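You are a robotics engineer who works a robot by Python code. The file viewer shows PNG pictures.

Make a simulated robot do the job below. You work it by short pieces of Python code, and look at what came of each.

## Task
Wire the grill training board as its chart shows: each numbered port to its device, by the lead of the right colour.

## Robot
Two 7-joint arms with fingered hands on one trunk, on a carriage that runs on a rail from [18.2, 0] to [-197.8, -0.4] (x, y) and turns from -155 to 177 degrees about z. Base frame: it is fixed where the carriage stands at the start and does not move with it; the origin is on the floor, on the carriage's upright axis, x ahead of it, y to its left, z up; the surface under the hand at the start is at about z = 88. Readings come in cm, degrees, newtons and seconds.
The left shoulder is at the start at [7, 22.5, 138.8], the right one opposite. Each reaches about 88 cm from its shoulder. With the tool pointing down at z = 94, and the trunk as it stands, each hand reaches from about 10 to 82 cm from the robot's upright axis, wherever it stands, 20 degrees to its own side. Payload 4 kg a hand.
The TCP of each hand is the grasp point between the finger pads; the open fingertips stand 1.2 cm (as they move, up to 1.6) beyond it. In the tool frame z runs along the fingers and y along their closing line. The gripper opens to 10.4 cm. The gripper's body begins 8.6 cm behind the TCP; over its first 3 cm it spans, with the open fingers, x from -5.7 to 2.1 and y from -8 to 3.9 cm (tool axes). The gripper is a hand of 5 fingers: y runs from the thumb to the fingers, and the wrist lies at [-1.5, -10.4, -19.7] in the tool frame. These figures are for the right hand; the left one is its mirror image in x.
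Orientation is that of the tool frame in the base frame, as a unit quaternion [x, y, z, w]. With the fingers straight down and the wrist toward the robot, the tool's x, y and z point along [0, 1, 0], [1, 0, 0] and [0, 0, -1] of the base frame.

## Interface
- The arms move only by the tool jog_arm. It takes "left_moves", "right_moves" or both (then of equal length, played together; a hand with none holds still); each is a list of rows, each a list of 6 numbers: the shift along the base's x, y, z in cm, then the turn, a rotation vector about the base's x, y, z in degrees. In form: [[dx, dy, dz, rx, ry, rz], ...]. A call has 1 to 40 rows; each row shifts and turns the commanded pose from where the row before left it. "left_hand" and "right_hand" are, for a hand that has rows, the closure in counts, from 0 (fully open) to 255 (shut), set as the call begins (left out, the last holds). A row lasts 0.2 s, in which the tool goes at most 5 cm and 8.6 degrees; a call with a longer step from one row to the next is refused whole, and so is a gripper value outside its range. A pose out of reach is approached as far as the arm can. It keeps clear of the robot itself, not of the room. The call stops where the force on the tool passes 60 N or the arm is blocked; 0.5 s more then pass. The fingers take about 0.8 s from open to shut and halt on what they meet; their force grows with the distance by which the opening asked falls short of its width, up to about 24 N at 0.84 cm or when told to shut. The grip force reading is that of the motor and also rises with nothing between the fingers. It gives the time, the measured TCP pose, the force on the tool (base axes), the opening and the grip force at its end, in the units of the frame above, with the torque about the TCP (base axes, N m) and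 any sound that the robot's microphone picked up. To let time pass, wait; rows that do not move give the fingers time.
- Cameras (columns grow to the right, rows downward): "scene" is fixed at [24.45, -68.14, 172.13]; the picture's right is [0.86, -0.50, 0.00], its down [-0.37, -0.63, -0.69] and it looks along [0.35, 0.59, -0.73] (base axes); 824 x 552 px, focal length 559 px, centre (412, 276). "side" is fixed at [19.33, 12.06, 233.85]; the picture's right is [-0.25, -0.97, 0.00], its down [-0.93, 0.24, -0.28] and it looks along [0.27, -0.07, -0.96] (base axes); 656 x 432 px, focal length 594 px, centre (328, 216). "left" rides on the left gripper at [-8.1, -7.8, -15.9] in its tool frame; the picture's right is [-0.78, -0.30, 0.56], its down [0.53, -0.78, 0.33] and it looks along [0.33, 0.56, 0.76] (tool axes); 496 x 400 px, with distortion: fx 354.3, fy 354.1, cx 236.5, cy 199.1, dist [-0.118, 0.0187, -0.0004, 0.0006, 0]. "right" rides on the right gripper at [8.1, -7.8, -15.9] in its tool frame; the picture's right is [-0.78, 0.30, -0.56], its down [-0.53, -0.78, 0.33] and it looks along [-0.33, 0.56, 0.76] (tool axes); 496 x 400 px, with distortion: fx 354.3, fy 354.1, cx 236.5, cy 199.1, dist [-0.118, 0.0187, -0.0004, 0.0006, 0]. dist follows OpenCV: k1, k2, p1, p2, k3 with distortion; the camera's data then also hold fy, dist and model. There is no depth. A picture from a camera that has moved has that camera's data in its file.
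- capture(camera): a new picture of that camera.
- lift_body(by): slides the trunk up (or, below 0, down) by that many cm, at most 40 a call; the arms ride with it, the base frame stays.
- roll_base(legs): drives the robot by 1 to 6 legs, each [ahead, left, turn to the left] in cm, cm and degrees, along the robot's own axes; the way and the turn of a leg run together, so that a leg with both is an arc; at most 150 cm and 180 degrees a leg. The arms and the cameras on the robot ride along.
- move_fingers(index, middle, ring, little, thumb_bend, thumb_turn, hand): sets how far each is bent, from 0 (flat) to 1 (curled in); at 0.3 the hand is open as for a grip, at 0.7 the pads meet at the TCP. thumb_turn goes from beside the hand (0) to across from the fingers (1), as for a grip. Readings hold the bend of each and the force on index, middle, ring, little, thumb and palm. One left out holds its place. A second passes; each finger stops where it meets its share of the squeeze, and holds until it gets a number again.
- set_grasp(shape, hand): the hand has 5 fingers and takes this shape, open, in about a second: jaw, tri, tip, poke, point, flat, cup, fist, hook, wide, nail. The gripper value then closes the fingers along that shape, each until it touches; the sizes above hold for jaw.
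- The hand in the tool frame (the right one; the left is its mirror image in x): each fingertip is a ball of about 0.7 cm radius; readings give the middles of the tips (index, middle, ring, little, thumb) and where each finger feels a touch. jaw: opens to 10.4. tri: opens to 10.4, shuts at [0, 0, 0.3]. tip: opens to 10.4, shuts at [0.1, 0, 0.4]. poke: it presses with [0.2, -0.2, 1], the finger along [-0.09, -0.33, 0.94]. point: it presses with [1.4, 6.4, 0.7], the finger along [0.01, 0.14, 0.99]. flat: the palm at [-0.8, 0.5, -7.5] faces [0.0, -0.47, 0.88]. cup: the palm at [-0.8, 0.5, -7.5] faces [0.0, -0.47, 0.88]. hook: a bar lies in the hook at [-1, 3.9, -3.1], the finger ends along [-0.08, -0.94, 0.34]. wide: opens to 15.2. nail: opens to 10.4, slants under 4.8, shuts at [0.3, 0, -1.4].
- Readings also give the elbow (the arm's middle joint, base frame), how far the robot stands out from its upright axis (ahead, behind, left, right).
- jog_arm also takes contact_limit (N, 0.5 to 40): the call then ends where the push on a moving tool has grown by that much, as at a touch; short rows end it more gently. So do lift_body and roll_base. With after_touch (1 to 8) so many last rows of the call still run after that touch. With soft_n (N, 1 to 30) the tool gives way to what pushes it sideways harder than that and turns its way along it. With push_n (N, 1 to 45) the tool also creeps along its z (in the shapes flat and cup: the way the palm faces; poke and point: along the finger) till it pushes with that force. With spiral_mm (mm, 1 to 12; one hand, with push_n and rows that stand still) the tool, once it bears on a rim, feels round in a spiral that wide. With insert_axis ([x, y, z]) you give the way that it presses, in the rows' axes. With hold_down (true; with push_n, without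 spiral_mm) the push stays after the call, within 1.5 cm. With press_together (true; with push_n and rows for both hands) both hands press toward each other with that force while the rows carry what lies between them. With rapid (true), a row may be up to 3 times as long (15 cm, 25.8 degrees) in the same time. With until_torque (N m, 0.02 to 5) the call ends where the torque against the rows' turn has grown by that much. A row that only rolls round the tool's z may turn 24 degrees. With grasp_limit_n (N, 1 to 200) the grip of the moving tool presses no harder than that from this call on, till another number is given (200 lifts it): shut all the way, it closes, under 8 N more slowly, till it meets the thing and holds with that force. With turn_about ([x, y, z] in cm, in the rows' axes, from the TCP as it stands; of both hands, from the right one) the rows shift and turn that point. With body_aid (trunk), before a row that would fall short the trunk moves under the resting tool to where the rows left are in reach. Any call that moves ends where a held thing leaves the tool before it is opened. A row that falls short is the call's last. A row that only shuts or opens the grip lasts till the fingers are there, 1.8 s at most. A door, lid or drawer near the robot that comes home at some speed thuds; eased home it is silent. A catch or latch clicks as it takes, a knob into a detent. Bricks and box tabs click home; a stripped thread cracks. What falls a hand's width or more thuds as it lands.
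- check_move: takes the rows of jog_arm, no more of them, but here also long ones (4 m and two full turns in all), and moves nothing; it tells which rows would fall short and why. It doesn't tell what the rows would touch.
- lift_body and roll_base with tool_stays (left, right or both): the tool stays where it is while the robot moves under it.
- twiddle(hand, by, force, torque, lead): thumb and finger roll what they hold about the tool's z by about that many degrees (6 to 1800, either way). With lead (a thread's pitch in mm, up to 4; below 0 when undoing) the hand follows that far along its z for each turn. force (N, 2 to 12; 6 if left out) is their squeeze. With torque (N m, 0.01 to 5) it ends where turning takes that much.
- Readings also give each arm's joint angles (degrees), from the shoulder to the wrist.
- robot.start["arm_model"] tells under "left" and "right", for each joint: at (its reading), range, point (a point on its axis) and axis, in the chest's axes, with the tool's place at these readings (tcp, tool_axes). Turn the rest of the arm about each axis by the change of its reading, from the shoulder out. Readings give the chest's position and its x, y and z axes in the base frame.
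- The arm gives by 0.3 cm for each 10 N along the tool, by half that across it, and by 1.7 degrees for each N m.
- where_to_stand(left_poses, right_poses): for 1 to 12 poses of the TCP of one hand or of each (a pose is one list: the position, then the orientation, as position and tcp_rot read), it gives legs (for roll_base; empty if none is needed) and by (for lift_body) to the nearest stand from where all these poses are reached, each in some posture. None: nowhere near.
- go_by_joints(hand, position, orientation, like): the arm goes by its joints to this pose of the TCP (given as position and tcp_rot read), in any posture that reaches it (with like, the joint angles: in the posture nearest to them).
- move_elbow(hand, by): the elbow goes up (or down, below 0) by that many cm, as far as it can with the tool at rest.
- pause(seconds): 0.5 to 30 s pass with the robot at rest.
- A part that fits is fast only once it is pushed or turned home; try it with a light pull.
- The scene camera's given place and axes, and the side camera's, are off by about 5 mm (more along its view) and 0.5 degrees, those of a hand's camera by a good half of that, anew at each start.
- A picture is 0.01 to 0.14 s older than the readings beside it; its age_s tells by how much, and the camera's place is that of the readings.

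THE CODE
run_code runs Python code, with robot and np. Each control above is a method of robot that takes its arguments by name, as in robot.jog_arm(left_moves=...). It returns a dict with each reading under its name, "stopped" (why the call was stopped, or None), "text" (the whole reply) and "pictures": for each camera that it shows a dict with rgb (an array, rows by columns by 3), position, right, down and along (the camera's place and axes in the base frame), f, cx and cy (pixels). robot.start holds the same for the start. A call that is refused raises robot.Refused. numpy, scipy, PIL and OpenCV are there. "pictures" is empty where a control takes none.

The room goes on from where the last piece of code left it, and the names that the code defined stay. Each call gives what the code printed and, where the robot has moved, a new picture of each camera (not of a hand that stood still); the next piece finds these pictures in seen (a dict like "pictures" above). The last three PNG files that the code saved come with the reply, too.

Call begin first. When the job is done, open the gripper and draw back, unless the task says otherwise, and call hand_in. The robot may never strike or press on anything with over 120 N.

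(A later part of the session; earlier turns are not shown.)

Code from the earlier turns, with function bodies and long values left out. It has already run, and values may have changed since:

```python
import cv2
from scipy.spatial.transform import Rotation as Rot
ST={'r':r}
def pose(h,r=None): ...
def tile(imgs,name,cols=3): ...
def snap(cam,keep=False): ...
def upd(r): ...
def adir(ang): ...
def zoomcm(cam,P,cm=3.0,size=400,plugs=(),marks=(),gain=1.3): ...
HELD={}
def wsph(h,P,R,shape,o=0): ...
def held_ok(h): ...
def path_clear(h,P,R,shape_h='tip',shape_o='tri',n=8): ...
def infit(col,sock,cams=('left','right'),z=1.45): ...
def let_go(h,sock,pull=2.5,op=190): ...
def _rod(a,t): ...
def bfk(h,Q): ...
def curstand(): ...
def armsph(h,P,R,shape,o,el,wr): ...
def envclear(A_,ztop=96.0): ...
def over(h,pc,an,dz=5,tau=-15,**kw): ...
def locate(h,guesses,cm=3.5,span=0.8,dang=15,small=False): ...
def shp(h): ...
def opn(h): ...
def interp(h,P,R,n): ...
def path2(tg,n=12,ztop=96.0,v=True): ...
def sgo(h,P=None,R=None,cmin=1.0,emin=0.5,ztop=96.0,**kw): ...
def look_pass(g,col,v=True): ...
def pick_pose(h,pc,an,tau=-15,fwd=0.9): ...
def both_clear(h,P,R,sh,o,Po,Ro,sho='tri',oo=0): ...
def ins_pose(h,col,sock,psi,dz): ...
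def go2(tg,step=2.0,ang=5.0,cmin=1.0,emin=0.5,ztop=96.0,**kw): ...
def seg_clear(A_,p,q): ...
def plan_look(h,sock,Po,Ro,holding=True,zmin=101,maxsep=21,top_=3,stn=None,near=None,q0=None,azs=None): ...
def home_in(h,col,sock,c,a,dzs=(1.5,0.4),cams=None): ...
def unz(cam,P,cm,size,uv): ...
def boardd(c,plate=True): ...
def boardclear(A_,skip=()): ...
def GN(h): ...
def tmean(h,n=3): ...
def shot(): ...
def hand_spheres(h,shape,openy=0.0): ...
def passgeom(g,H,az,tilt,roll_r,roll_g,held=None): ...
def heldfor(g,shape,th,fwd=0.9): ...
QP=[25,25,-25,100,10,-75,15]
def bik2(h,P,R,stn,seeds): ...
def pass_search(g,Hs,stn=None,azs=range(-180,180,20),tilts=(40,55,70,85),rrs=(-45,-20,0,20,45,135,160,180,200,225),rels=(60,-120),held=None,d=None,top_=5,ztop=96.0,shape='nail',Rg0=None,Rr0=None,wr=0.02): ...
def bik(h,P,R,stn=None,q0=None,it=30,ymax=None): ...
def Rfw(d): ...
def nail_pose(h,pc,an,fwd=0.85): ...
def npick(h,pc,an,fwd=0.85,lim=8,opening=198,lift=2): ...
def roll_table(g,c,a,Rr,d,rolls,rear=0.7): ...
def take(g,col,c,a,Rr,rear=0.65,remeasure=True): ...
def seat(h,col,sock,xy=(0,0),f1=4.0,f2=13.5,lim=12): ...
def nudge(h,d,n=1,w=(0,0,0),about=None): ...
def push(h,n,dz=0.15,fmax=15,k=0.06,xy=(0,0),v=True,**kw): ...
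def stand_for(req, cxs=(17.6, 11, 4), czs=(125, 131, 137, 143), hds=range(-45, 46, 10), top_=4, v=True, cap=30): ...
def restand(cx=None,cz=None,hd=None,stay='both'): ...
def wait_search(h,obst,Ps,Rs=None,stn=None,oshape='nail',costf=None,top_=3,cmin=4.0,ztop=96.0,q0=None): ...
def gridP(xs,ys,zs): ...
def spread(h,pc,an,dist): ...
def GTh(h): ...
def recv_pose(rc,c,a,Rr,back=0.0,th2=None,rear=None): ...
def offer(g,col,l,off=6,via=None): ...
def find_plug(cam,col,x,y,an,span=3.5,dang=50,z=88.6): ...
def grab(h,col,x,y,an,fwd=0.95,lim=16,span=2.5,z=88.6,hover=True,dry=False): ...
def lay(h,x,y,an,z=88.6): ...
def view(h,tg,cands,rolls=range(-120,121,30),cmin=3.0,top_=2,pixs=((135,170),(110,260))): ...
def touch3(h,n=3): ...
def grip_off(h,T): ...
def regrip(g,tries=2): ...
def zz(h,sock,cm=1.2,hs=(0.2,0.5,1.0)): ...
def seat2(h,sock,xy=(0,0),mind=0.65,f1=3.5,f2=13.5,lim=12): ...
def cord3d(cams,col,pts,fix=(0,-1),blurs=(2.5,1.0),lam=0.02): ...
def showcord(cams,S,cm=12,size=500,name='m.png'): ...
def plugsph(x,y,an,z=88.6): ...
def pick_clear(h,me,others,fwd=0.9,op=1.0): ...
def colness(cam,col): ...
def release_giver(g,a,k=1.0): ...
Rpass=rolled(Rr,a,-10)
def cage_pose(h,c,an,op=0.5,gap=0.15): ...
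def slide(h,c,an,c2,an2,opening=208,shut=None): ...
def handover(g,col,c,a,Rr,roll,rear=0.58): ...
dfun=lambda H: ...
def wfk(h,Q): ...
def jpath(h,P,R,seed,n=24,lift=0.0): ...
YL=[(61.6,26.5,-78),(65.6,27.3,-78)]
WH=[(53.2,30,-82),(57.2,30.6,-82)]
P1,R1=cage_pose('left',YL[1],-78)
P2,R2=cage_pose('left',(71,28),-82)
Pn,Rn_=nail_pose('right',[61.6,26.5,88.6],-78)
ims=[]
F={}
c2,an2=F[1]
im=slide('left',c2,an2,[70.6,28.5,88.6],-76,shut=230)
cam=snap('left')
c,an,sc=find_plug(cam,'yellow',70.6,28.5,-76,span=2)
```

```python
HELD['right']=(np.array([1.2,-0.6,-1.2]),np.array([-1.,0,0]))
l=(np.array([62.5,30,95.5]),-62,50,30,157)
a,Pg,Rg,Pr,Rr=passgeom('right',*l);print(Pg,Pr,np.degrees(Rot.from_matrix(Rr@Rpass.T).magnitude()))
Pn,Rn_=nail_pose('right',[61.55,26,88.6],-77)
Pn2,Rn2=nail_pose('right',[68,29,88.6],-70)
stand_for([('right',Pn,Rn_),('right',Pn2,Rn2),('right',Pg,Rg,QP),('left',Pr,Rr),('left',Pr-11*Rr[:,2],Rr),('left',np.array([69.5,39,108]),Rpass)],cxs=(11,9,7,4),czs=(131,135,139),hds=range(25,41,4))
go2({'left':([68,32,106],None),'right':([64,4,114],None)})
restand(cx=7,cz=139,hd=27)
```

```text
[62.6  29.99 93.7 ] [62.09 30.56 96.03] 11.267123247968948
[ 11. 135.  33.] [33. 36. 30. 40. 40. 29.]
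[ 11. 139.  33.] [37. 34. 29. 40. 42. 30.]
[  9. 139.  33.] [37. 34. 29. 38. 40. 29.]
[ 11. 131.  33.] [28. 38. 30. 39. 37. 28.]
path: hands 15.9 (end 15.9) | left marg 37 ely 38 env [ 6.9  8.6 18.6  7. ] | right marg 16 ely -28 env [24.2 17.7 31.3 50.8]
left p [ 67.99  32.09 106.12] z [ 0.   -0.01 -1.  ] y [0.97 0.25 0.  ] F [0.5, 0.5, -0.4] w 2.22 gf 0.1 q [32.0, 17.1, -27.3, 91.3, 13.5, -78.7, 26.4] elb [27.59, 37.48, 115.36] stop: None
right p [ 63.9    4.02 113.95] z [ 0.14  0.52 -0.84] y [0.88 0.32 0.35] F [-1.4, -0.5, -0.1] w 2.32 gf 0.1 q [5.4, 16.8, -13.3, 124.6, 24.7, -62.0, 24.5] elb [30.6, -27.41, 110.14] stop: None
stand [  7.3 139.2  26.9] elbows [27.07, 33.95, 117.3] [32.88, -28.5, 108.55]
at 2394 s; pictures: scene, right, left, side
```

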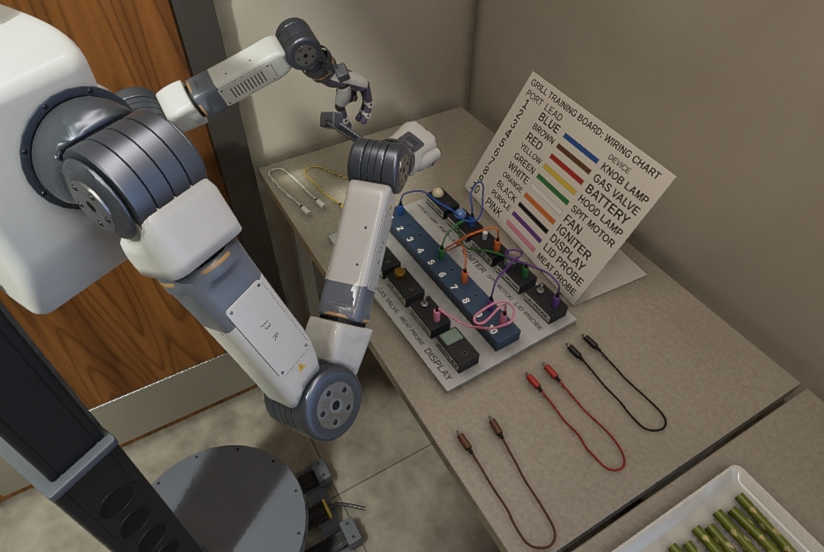

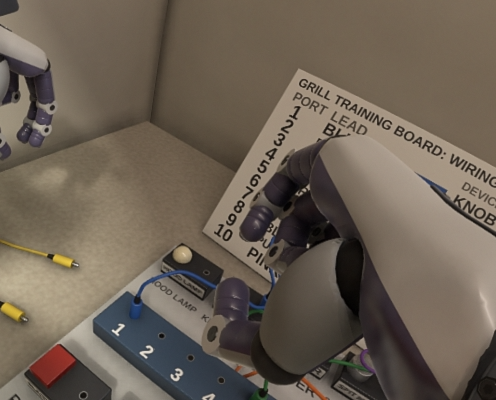

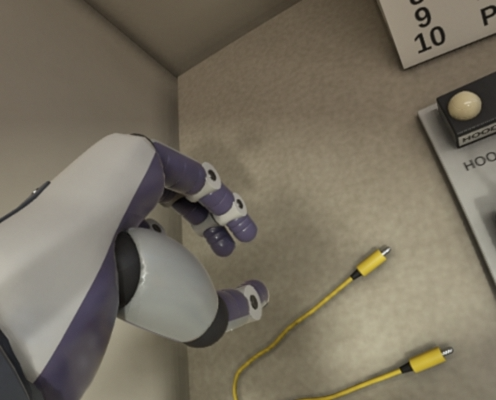

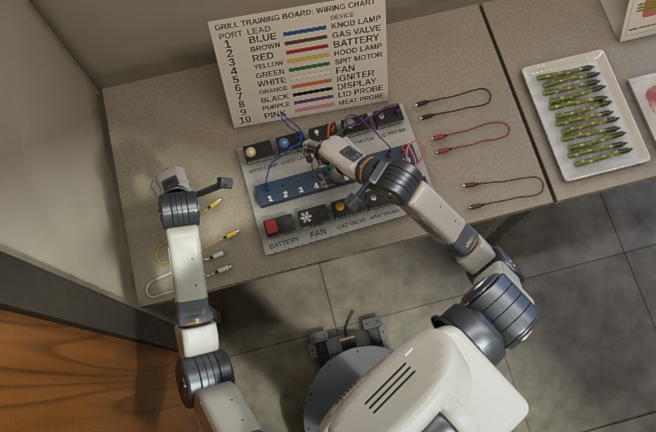

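```python
go2({'left':([70,39,108],Rpass),'right':([63,10,112],None)})
restand(cx=9,cz=136,hd=33)
go2({'left':([70,39,108],Rpass),'right':([62,19,104],Rn_)})
c,an=grab('right','yellow',61.55,26,-77,fwd=0.85,dry=True)
```

```text
path: hands 15.8 (end 24.6) | left marg 24 ely 38 env [17.  15.3 25.9  3.3] | right marg 15 ely -24 env [21.7 15.7 31.3 44.7]
left p [ 70.13  39.14 108.02] z [ 0.34 -0.37 -0.86] y [0.93 0.27 0.25] F [-0.3, -0.3, 0.2] w 2.22 gf 0.0 q [40.4, 4.2, -12.9, 67.8, 38.1, -54.7, 1.4] elb [23.08, 35.56, 114.22] stop: None
right p [ 63.12   9.81 111.9 ] z [ 0.15  0.52 -0.84] y [0.88 0.31 0.35] F [-0.2, 0.2, -0.4] w 2.32 gf 0.0 q [4.6, 17.7, -6.7, 125.8, 19.3, -63.9, 30.7] elb [32.52, -23.98, 106.54] stop: None
stand [  8.8 136.   32.9] elbows [23.76, 35.49, 112.69] [35.34, -23.79, 104.36]
path: hands 7.8 (end 7.8) | left marg 23 ely 38 env [18.4 21.4 29.3  3.3] | right marg 9 ely -9 env [ 9.7  8.7 27.8 28.6]
left p [ 69.89  38.99 108.15] z [ 0.35 -0.37 -0.86] y [0.93 0.28 0.26] F [1.3, -0.1, -0.4] w 2.22 gf 0.0 q [46.8, 7.0, -29.0, 67.4, 45.2, -51.7, 10.2] elb [22.14, 39.41, 113.88] stop: None
right p [ 61.98  19.13 103.94] z [-0.01  0.   -1.  ] y [ 0.97  0.22 -0.01] F [0.5, -0.1, -0.3] w 2.32 gf 0.1 q [27.4, 12.0, -31.9, 109.3, -3.8, -102.8, 48.6] elb [44.32, -11.03, 106.83] stop: None
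path: hands 7.5 (end 9.8) | right marg 12 ely -9 env [ 6.5  4.3 23.3 23.6]
plug [61.5  26.09 88.6 ] -77.1 282 [('plate', 2.47), ('bat_f', 2.87)]
NOT PICKED
at 2407 s; pictures: scene, right, left, side, m.png
```

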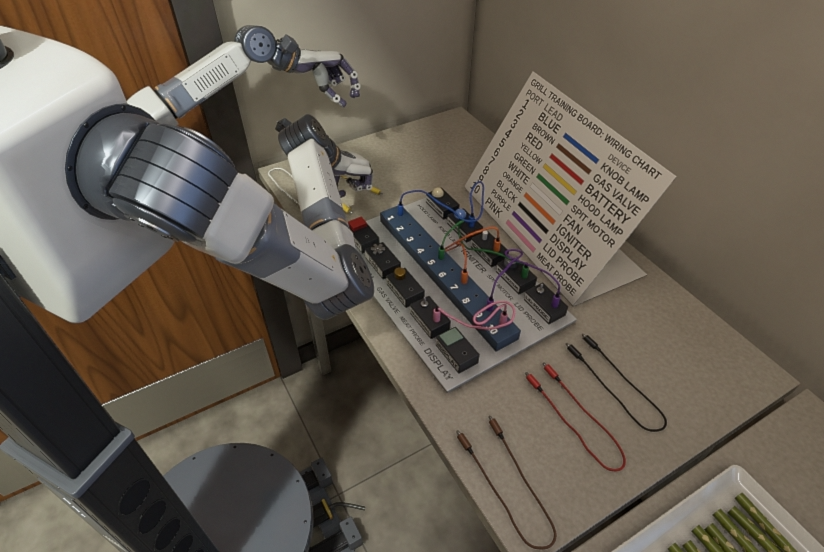

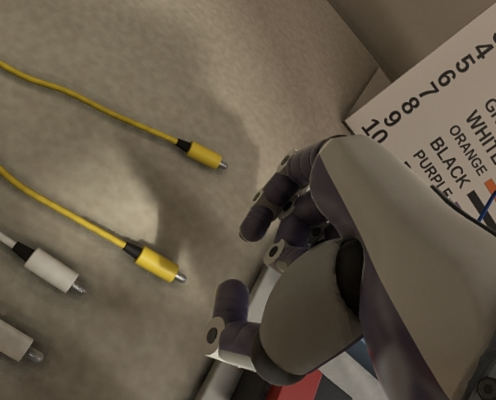

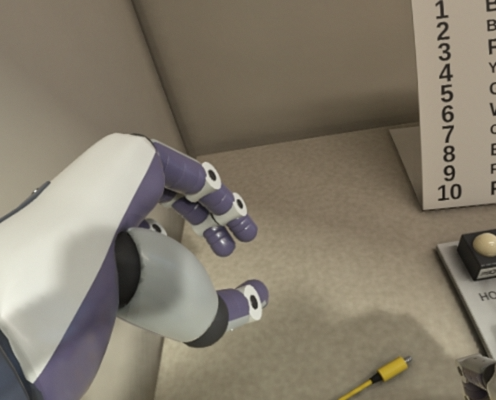

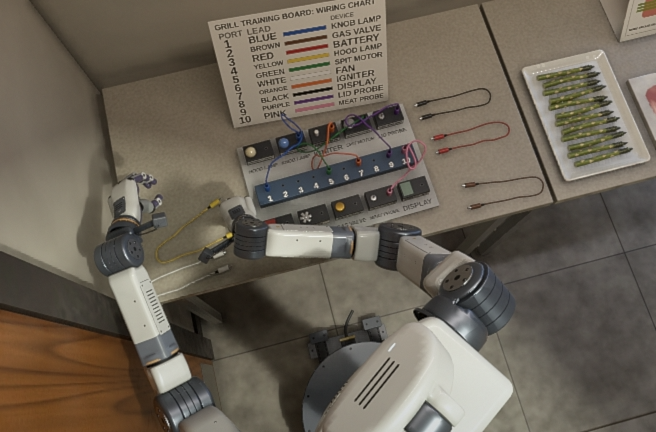

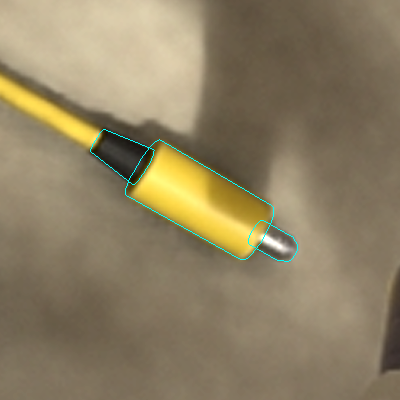

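```python
c,an=grab('right','yellow',61.5,26.1,-77,fwd=0.85,hover=False)
```

```text
plug [61.5  26.08 88.6 ] -77.1 281 [('plate', 2.47), ('bat_f', 2.87)]
low [ 0.22 -0.06  0.55] {'right_mean force': [0.05, -0.22, -0.19], 'right_finger forces': [0.0, 0.0, 0.1, 0.0, 0.0, 0.1]}
down [0.21 0.   0.03] {'right_mean force': [0.29, 0.41, 0.1], 'right_finger forces': [1.5, 0.0, 0.0, 0.0, 1.7, 0.0], 'right_touch': [[0.62, 1.38, -0.71], None, None, None, [0.09, -1.95, -0.64]]}
shut [ 0.21 -0.03  0.03] 0.85 4.7 {'right_mean force': [0.74, 0.24, 3.22], 'right_finger forces': [8.0, 0.0, 0.0, 0.0, 5.3, 0.0], 'right_touch': [[0.54, 0.52, -1.05], None, None, None, [0.25, -1.03, -1.54]]}
lifted 0.32 16.2 {'right_mean force': [-0.39, -0.18, -0.12], 'right_finger forces': [16.4, 0.0, 0.0, 0.1, 16.2, 0.0], 'right_touch': [[0.35, 0.26, -1.25], None, None, None, [0.2, -0.9, -1.38]]} (array([ 1.2 , -0.18, -1.33]), array([-1.,  0.,  0.]))
at 2416 s; pictures: scene, right, side, m.png
```

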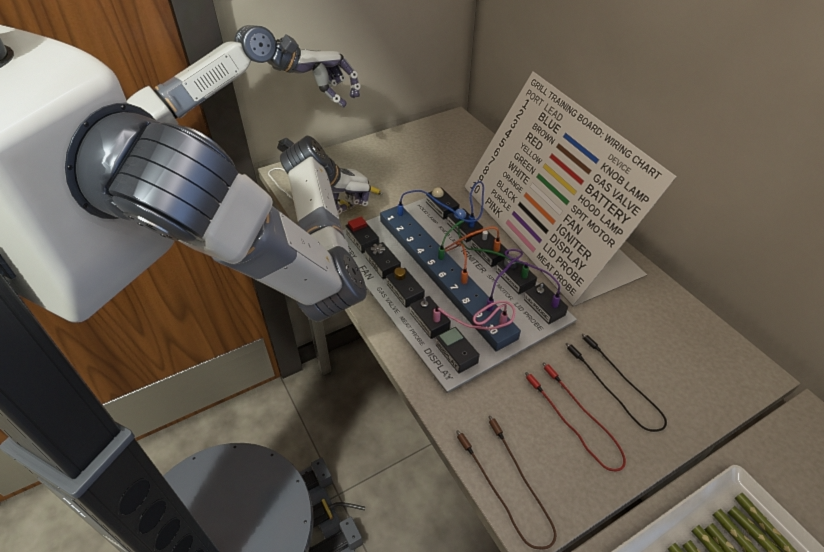

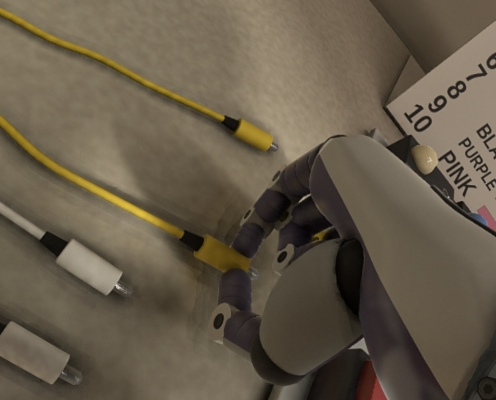

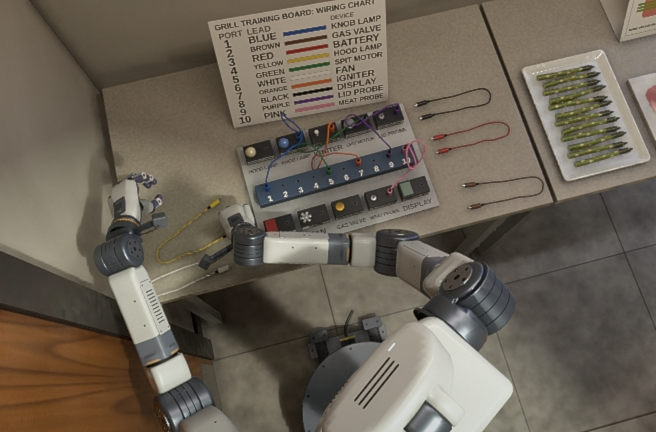

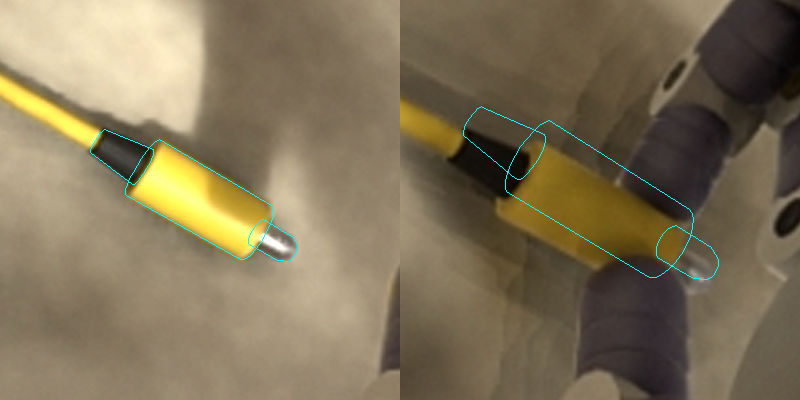

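```python
HELD['right']=(np.array([1.2,-0.6,-1.2]),np.array([-1.,0,0]))
col='yellow'
c,a,Rr=offer('right',col,l,via=np.zeros(3))
```

```text
path: hands 9.2 (end 9.2) | right marg 29 ely -10 env [ 1.4  1.8 21.3 22.7]
path: hands 8.8 (end 9.8) | right marg 29 ely -9 env [ 4.8  4.  18.6 22.6]
right p [62.5  29.95 93.64] z [-0.63  0.33 -0.7 ] y [ 0.69  0.66 -0.3 ] F [-0.6, 0.5, 0.0] w 0.33 gf 16.1 q [34.6, 10.8, -25.2, 64.9, 54.8, -66.0, 21.0] elb [47.06, -8.76, 109.55] stop: None
right gf 16.7 touch [[0.37, 0.29, -1.16], None, None, None, [0.21, -0.93, -1.39]]
path: hands 8.7 (end 8.7) | left marg 29 ely 39 env [16.4 17.2 29.6  3.2]
path: hands 4.3 (end 4.3) | left marg 36 ely 38 env [11.2 13.1 31.1  5.3]
left p [ 59.85  32.56 101.09] z [ 0.4  -0.35 -0.84] y [0.91 0.13 0.38] F [0.0, 0.0, 0.0] w 2.98 gf 0.0 q [23.3, 13.1, -27.7, 91.5, 44.9, -45.8, 0.5] elb [11.45, 36.47, 106.15] stop: None
meas tip [63.39 28.55 94.  ] axis [ 0.38 -0.69 -0.61]  [[20.0, 7.2, 3.7], [10.4, 3.0, 2.7]] nref [0, 0] tool [ 1.2  -0.4  -1.16] [-1.   -0.   -0.04] gf 16.8
c [62.53 30.1  95.38] cord [-0.43  0.9   0.04] 1.64 angle to rear 35
-20 clr 0.20 cord -3 123 marg 28 | -10 clr 0.16 cord -10 123 marg 30 | 0 clr 0.16 cord -17 124 marg 33 | 10 clr 0.06 cord -24 125 marg 37 | 20 clr -0.04 cord -31 127 marg 38 |
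at 2430 s; pictures: scene, right, left, side, m.png
```

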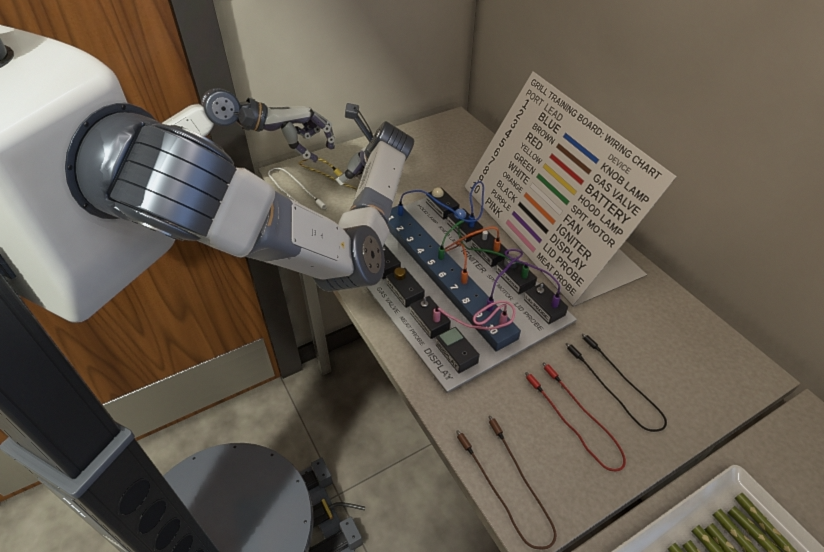

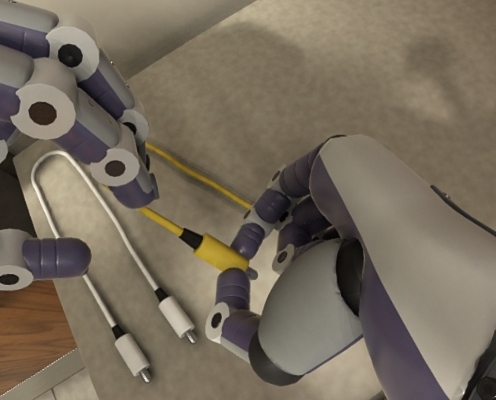

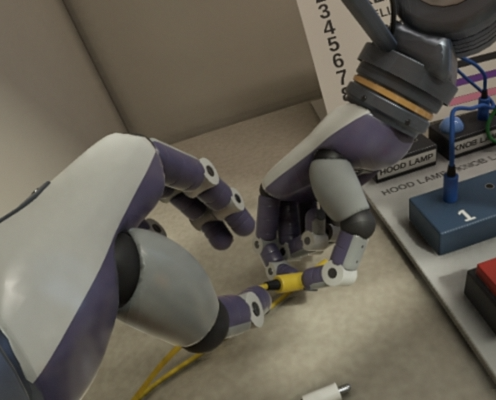

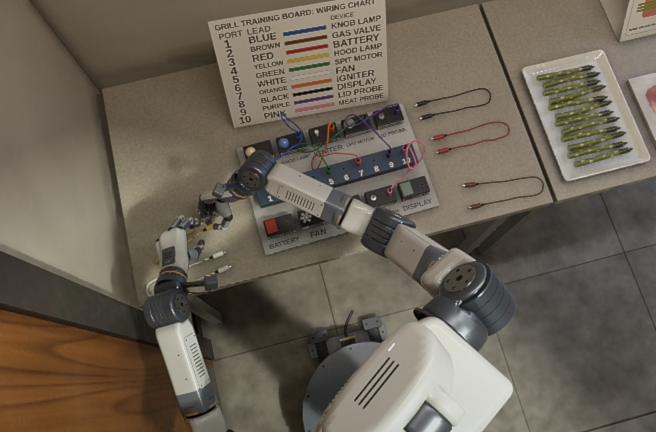

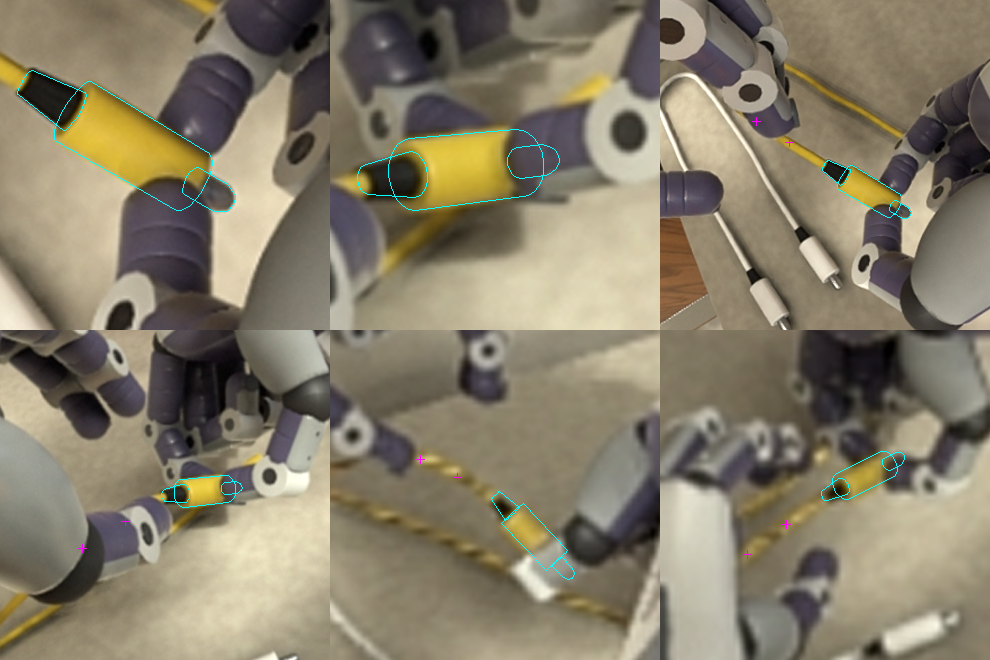

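```python
ok,c,a=handover('right',col,c,a,Rr,-10)
```

```text
path: hands 4.1 (end 4.2) | left marg 34 ely 36 env [10.4 14.  30.1  7.7]
meas tip [63.45 28.54 93.99] axis [ 0.42 -0.64 -0.65]  [[19.7, 6.7, 3.7], [10.3, 0.5, 2.5]] nref [0, 0] tool [ 1.17 -0.51 -1.24] [-1.    0.06 -0.02] gf 16.3
moved [-0.01 -0.12  0.06]
clr 0.19
closed [1.3, 3.8, 0.0, 0.0, 4.3, 0.0] [[-0.42, 0.31, 0.57], [0.64, 0.56, 0.26], None, None, [0.17, -0.59, 0.28]] giver [17.6, 0.1, 0.0, 0.0, 16.9, 0.0] [[0.36, 0.2, -1.2], None, None, None, [0.24, -0.86, -1.37]]
touch [[-0.41, 0.3, 0.6], [0.58, 0.49, 0.4], [0.22, -0.61, 0.31]] centre [ 0.35 -0.01] mid-index 0.19
True True
[('table', 3.8), ('table', 4.6), ('hood_f', 4.95)] [3.8, 4.6, 6.4]
released 5.7 [0.9, 5.0, 0.1, 0.1, 5.5, 0.1] [[-0.33, 0.33, 0.58], [0.67, 0.52, 0.27], None, None, [0.15, -0.63, 0.27]]
held 4.2 [0.7, 4.6, 0.0, 0.1, 4.4, 0.0] [[-0.4, 0.38, 0.61], [0.61, 0.47, 0.28], None, None, [0.2, -0.68, 0.28]]
meas tip [63.48 28.54 93.9 ] axis [ 0.48 -0.64 -0.6 ]  [[9.0, 5.5, 2.9], [14.6, 8.0, 0.5]] nref [1, 0] tool [-0.21 -0.02  1.  ] [-0.41  0.06  0.91] gf 3.8
at 2449 s; pictures: scene, right, left, side, m.png
```

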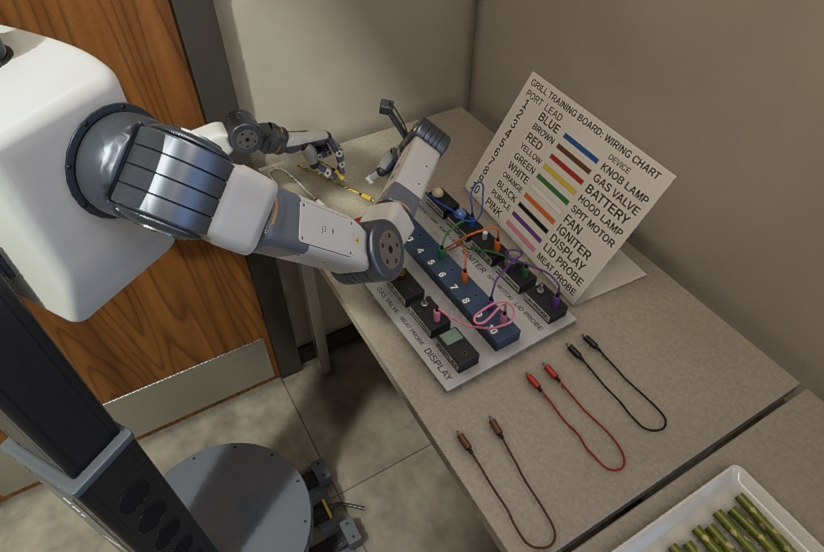

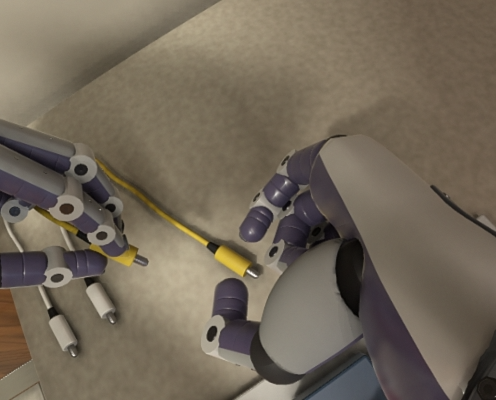

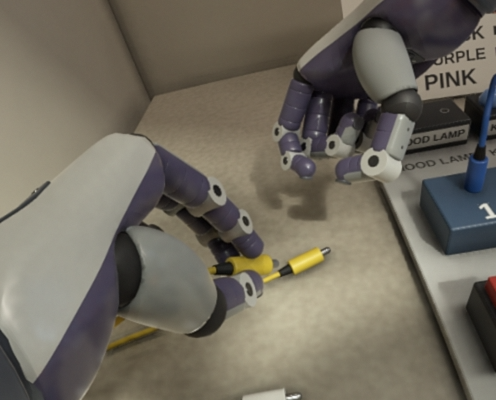

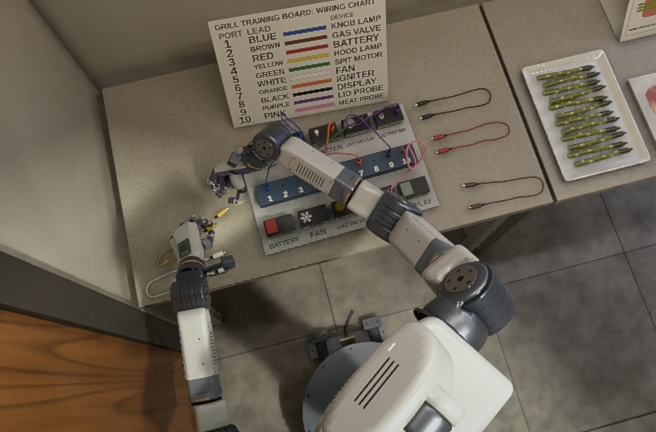

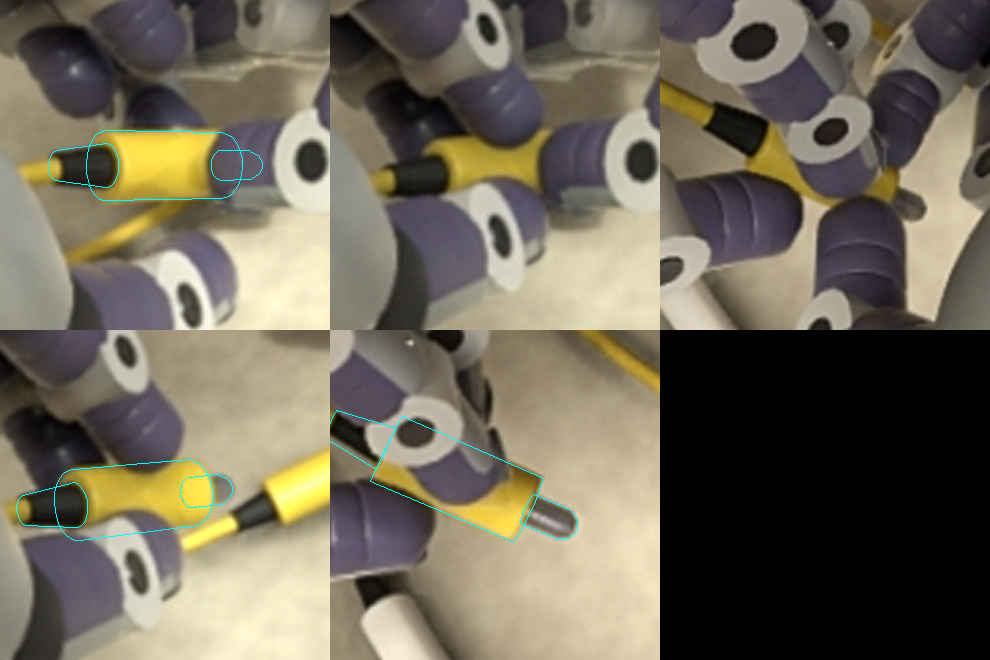

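```python
Pn2,Rn2=nail_pose('right',[69,28.5,88.6],-70)
sgo('right',[66,17,108],None,v=False,ztop=94)
go2({'left':([70.5,39,108],Rpass),'right':([66,15,106],Rn2)})
held_ok('left');print(ST['r']['left_finger forces'])
cam=snap('right');c2,an2,sc=find_plug(cam,col,69,28.5,-70,span=4);print(c2,an2,sc)
tile([zoomcm(cam,c2,5,400,[(c2,adir(an2),False)])],'m.png')
```

```text
path: hands 6.0 (end 14.5) | right marg 34 ely -10 env [ 6.3  2.2 14.  27.9]
path: hands 11.1 (end 11.4) | left marg 28 ely 39 env [ 6.6 10.2 26.6  3.2] | right marg 22 ely -19 env [17.2 10.3 22.  33.8]
left p [ 70.52  39.   107.95] z [ 0.35 -0.37 -0.86] y [0.93 0.27 0.26] F [0.2, 0.1, 0.4] w 0.32 gf 4.4 q [48.5, 7.6, -31.5, 65.5, 47.0, -50.3, 10.6] elb [22.75, 39.91, 115.0] stop: None
right p [ 65.94  15.1  106.14] z [ 0.  0. -1.] y [0.94 0.34 0.  ] F [-0.4, -0.8, -0.6] w 2.27 gf 0.0 q [35.1, 30.2, -37.2, 111.9, 17.2, -96.4, 52.3] elb [50.82, -18.44, 112.49] stop: None
left gf 4.0 touch [[-0.46, 0.32, 0.56], [0.61, 0.45, 0.36], None, None, [0.15, -0.57, 0.23]]
[0.8, 4.1, 0.0, 0.0, 4.4, 0.0]
[72.09 29.42 88.6 ] -64.2887008712865 229.96292114257812
at 2459 s; pictures: scene, right, left, side, m.png
```

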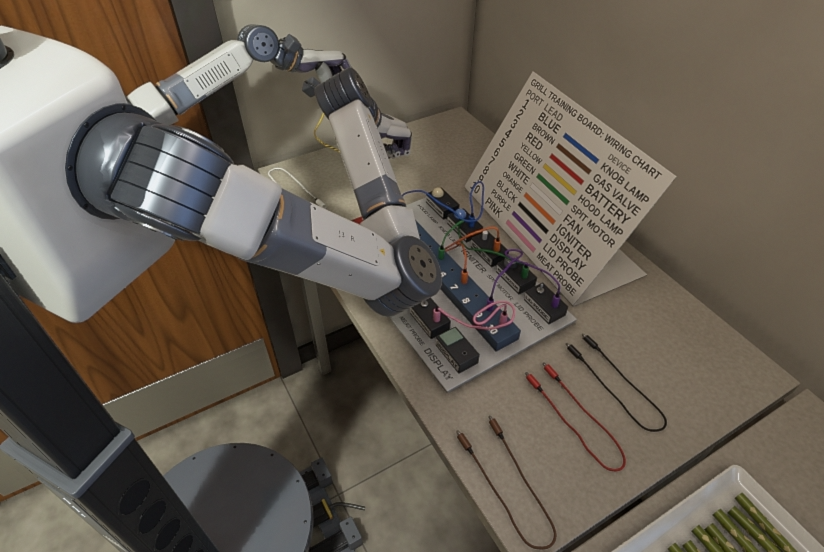

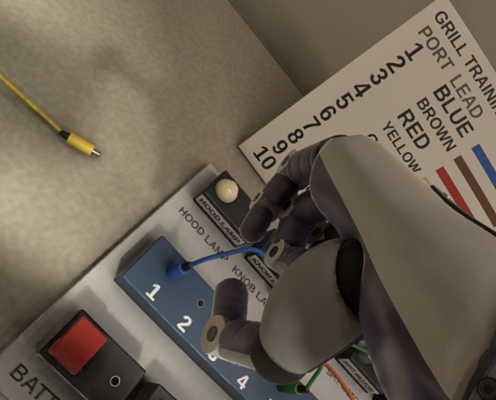

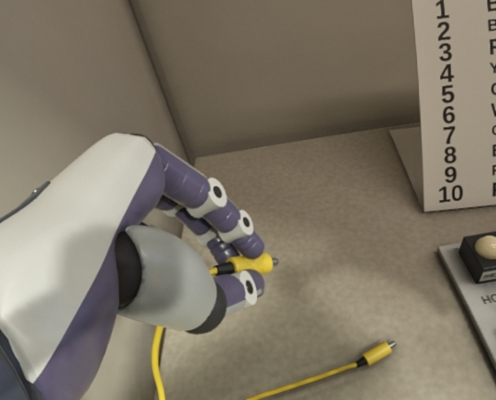

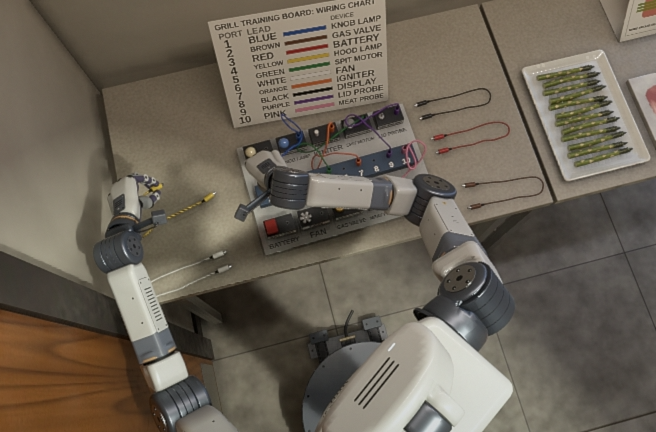

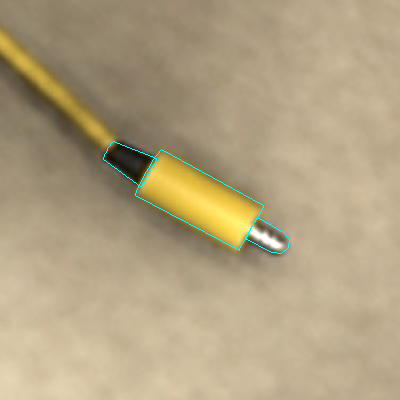

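```python
P,R=nail_pose('right',c2,an2,0.85)
print(bik('right',P,R)['marg'])
cl,info=path2({'right':(P+[-1,-4,8],R)},ztop=93)
cl,info=path2({'right':(P+[0,-0.8,4.5],R)},ztop=93)
```

```text
[32.3]
path: hands 8.4 (end 8.4) | right marg 19 ely -11 env [ 8.   5.1 15.8 25.4]
path: hands 5.8 (end 5.8) | right marg 19 ely -7 env [ 4.5  5.1 14.2 22.2]
at 2459 s; pictures: none, as the robot has not moved
```

```python
sgo('right',P+[-1,-4,8],R,ztop=93,v=False,right_hand=198)
sgo('right',P+[0,-0.8,4.5],R,ztop=93,v=False)
c2,an2=grab('right',col,c2[0],c2[1],an2,fwd=0.85,hover=False)
```

```text
path: hands 8.4 (end 8.4) | right marg 19 ely -11 env [ 8.   5.1 15.8 25.4]
path: hands 5.8 (end 5.8) | right marg 36 ely -7 env [ 4.5  4.9 14.2 22.2]
plug [75.17 30.74 88.6 ] -66.5 271 [('plate', 5.86), ('hood', 7.35)]
low [-0.17 -0.03  0.27] {'right_mean force': [-0.28, 0.0, -0.27], 'right_finger forces': [0.2, 0.0, 0.1, 0.1, 0.1, 0.1]}
down [-0.15  0.11 -0.07] {'right_mean force': [0.08, -0.26, 1.68], 'right_finger forces': [2.1, 0.1, 0.0, 0.0, 0.6, 0.0], 'right_touch': [[0.59, 1.46, -0.75], None, None, None, [0.16, -2.01, -0.71]]}
shut [-0.15 -0.04 -0.14] 0.95 5.0 {'right_mean force': [1.1, 0.32, 2.96], 'right_finger forces': [5.0, 0.0, 0.0, 0.2, 3.2, 0.0], 'right_touch': [[0.47, 0.79, -1.08], None, None, None, [0.23, -0.69, -1.44]]}
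lifted 0.69 16.2 {'right_mean force': [-0.2, 0.37, -0.39], 'right_finger forces': [13.2, 0.0, 0.0, 0.0, 13.1, 0.0], 'right_touch': [[0.46, 0.48, -1.42], None, None, None, [0.24, -0.7, -1.39]]} (array([ 1.1 , -0.18, -1.33]), array([-1.,  0.,  0.]))
at 2477 s; pictures: scene, right, side, m.png
```

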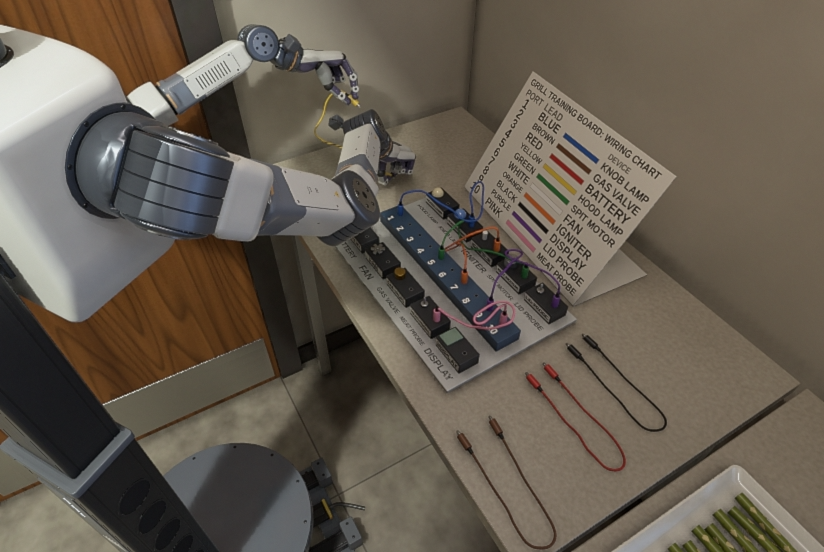

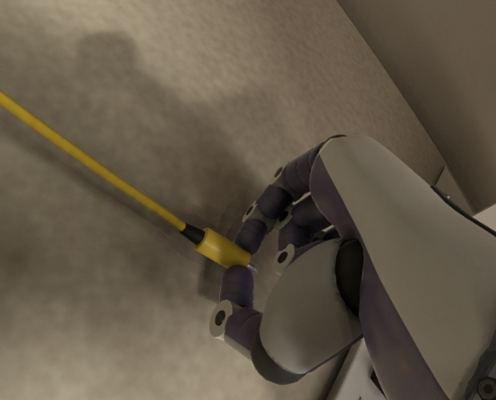

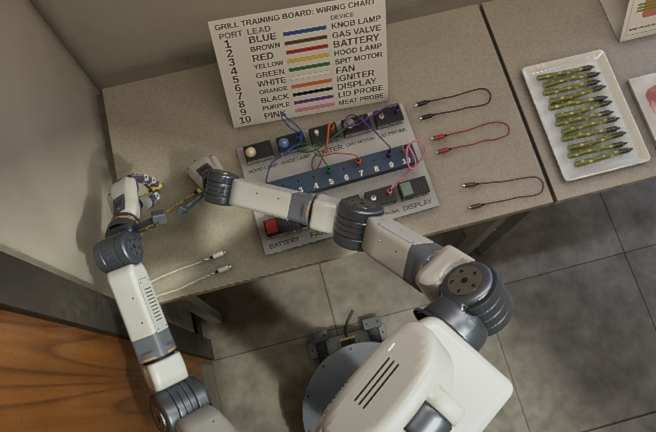

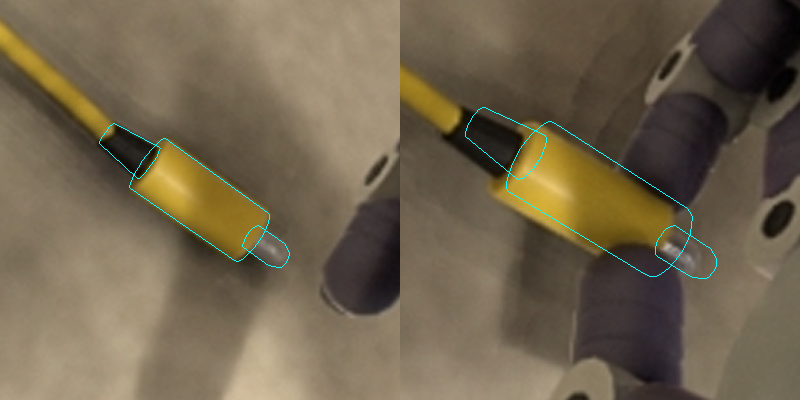

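```python
HELD['right']=(np.array([1.3,-0.4,-1.25]),np.array([-1.,0,0]))
sgo('right',[73,25,96],None,step=1.5,v=False,ztop=93);held_ok('right')
go2({'left':([69,30,116],None),'right':([68,17,108],None)},step=1.5)
held_ok('right');held_ok('left')
for sock in('hood','p4'):
    for psi in(-10,0,10,20,30,40):
        P,R=ins_pose('left',col,sock,psi,-0.9);print(sock,psi,[boardclear(wsph('left',P,R,'tri',o),skip=[sock,'strip']) for o in(0.3,1.0)])
P,R=ins_pose('left',col,'hood',15,0);P4,R4=ins_pose('left',col,'p4',10,0)
stand_for([('left',P,R),('left',P+[0,0,8],R),('left',P4,R4),('left',P4+[0,0,8],R4)],cxs=(17.6,14,11),czs=(137,140,143),hds=range(-15,31,5),cap=40)
```

```text
path: hands 3.8 (end 6.8) | right marg 28 ely -3 env [ 1.5  5.6 11.5 19.7]
right gf 15.7 touch [[0.33, 0.48, -1.32], None, None, None, [0.29, -0.71, -1.51]]
path: hands 4.4 (end 4.4) | left marg 27 ely 38 env [18.7 20.8 29.2  3.3] | right marg 21 ely -9 env [ 8.5  4.4 15.  24.3]
left p [ 69.04  30.18 116.18] z [ 0.35 -0.37 -0.86] y [0.93 0.27 0.26] F [-0.1, -0.4, -1.6] w 0.49 gf 4.4 q [45.9, -0.2, -28.1, 83.3, 31.1, -65.9, 24.2] elb [24.58, 35.9, 113.7] stop: None
right p [ 67.98  16.82 108.03] z [-0.  0. -1.] y [ 0.92  0.39 -0.  ] F [0.3, -0.4, 0.3] w 0.68 gf 15.9 q [39.2, 27.7, -35.6, 106.8, 19.5, -95.6, 46.5] elb [51.91, -16.33, 113.29] stop: None
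right gf 16.1 touch [[0.4, 0.51, -1.29], None, None, None, [0.47, -0.72, -1.42]]
left gf 4.7 touch [[-0.35, 0.26, 0.59], [0.72, 0.53, 0.21], None, None, [0.24, -0.51, 0.28]]
hood -10 [[('hood_f', 1.34), ('knob_f', 2.09)], [('hood_f', 1.58), ('knob', 2.26)]]
hood 0 [[('hood_f', 1.61), ('knob_f', 1.75)], [('knob', 1.95), ('hood_f', 1.96)]]
hood 10 [[('knob_f', 1.24), ('knob', 1.82)], [('knob_f', 1.51), ('knob', 1.68)]]
hood 20 [[('knob_f', 0.76), ('knob', 1.68)], [('knob_f', 0.92), ('knob', 1.45)]]
hood 30 [[('knob_f', 0.35), ('hood_f', 1.48)], [('knob_f', 0.37), ('knob', 1.28)]]
hood 40 [[('knob_f', 0.04), ('hood_f', 1.25)], [('knob_f', -0.08), ('hood_f', 1.04)]]
p4 -10 [[('p5_p', 1.61), ('plate', 3.87)], [('p5_p', 1.95), ('plate', 3.82)]]
p4 0 [[('p5_p', 1.81), ('plate', 3.87)], [('p5_p', 2.22), ('plate', 3.82)]]
p4 10 [[('p5_p', 1.3), ('plate', 3.87)], [('p5_p', 1.66), ('plate', 3.82)]]
p4 20 [[('p5_p', 0.78), ('plate', 3.87)], [('p5_p', 1.07), ('plate', 3.82)]]
p4 30 [[('p5_p', 0.28), ('plate', 3.87)], [('p5_p', 0.47), ('plate', 3.82)]]
p4 40 [[('p5_p', -0.23), ('plate', 3.87)], [('p5_p', -0.13), ('plate', 3.82)]]
[ 11. 143.   0.] [33. 38. 30. 28.]
[ 11. 143.  -5.] [41. 43. 34. 26.]
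[ 11. 137.   5.] [31. 32. 26. 26.]
[ 11. 140.   0.] [35. 39. 30. 26.]
at 2486 s; pictures: scene, right, left, side
```

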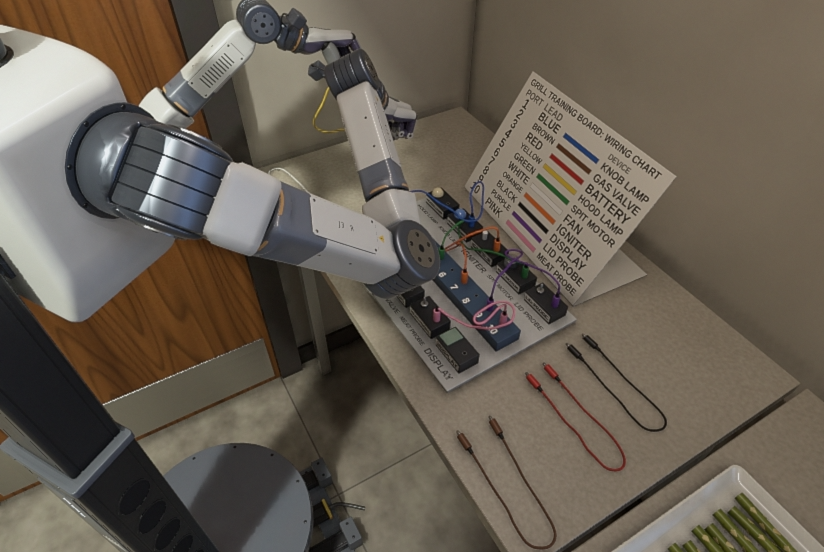

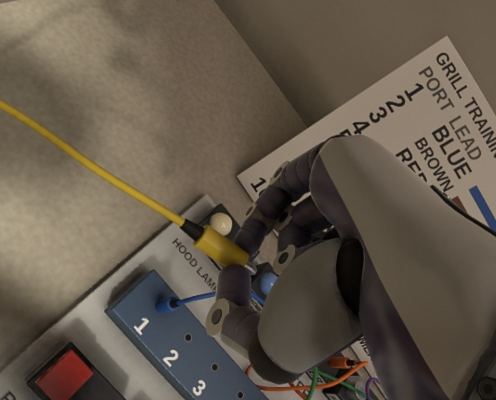

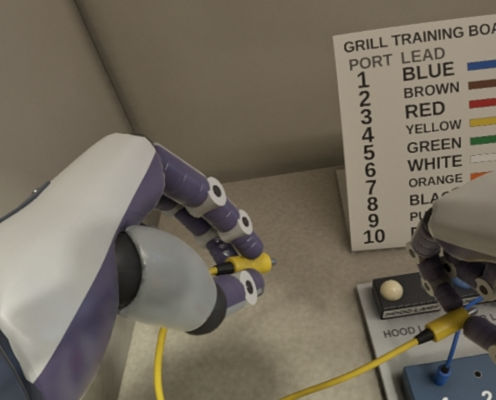

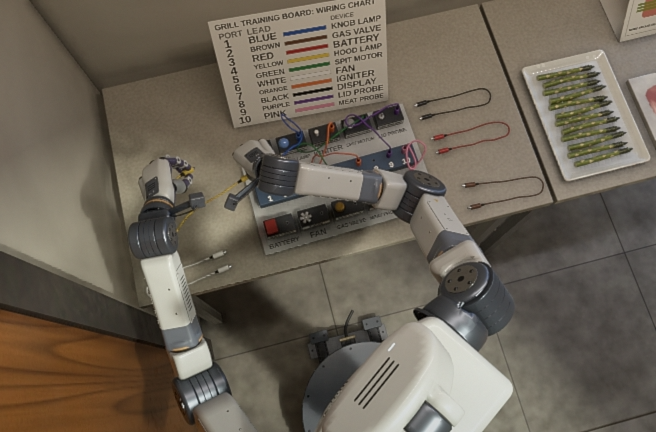

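```python
upd(robot.lift_body(by=5));upd(robot.roll_base(legs=[[0,0,-16]]))
held_ok('right');held_ok('left');print(curstand(),pose('left')[0],pose('right')[0])
P,R=ins_pose('left',col,'hood',5,3)
o=plan_look('right','hood',P,R,stn=(11,141,3),top_=5)
```

```text
right gf 16.2 touch [[0.46, 0.46, -1.35], None, None, None, [0.46, -0.65, -1.51]]
left gf 5.3 touch [[-0.39, 0.32, 0.58], [0.77, 0.54, 0.31], None, None, [0.16, -0.69, 0.22]]
(np.float64(8.8), np.float64(141.06), np.float64(16.996150710693353)) [ 75.04  12.55 121.11] [ 70.41   0.03 113.02]
5.7 [ 66.4   2.6 101.8] (36, -160, 12, 0) sin 0.74 occ 4.1 env 3.7 clr 4.0 [   8.   20.  -46.   92. -112.  -18.  111.]
5.8 [ 68.6   8.9 102.4] (32, -160, 12, -90) sin 0.74 occ 4.1 env 3.7 clr 4.0 [ 49.  14. -97.  89. -29. -59.  -9.]
6.0 [ 66.    4.2 102.7] (36, -160, 12, -60) sin 0.74 occ 4.1 env 5.7 clr 3.1 [ 40.  25. -87. 101. -37. -53.  14.]
6.3 [ 64.9   7.5 103.2] (36, -160, 12, -90) sin 0.74 occ 4.1 env 4.5 clr 4.5 [ 48.  17. -98.  97. -30. -64. -10.]
6.4 [ 70.6   5.  102.4] (32, -145, 12, -90) sin 0.64 occ 4.2 env 2.2 clr 3.7 [ 47.  27. -90.  93. -34. -32.  -2.]
at 2490 s; pictures: scene, right, left, side
```

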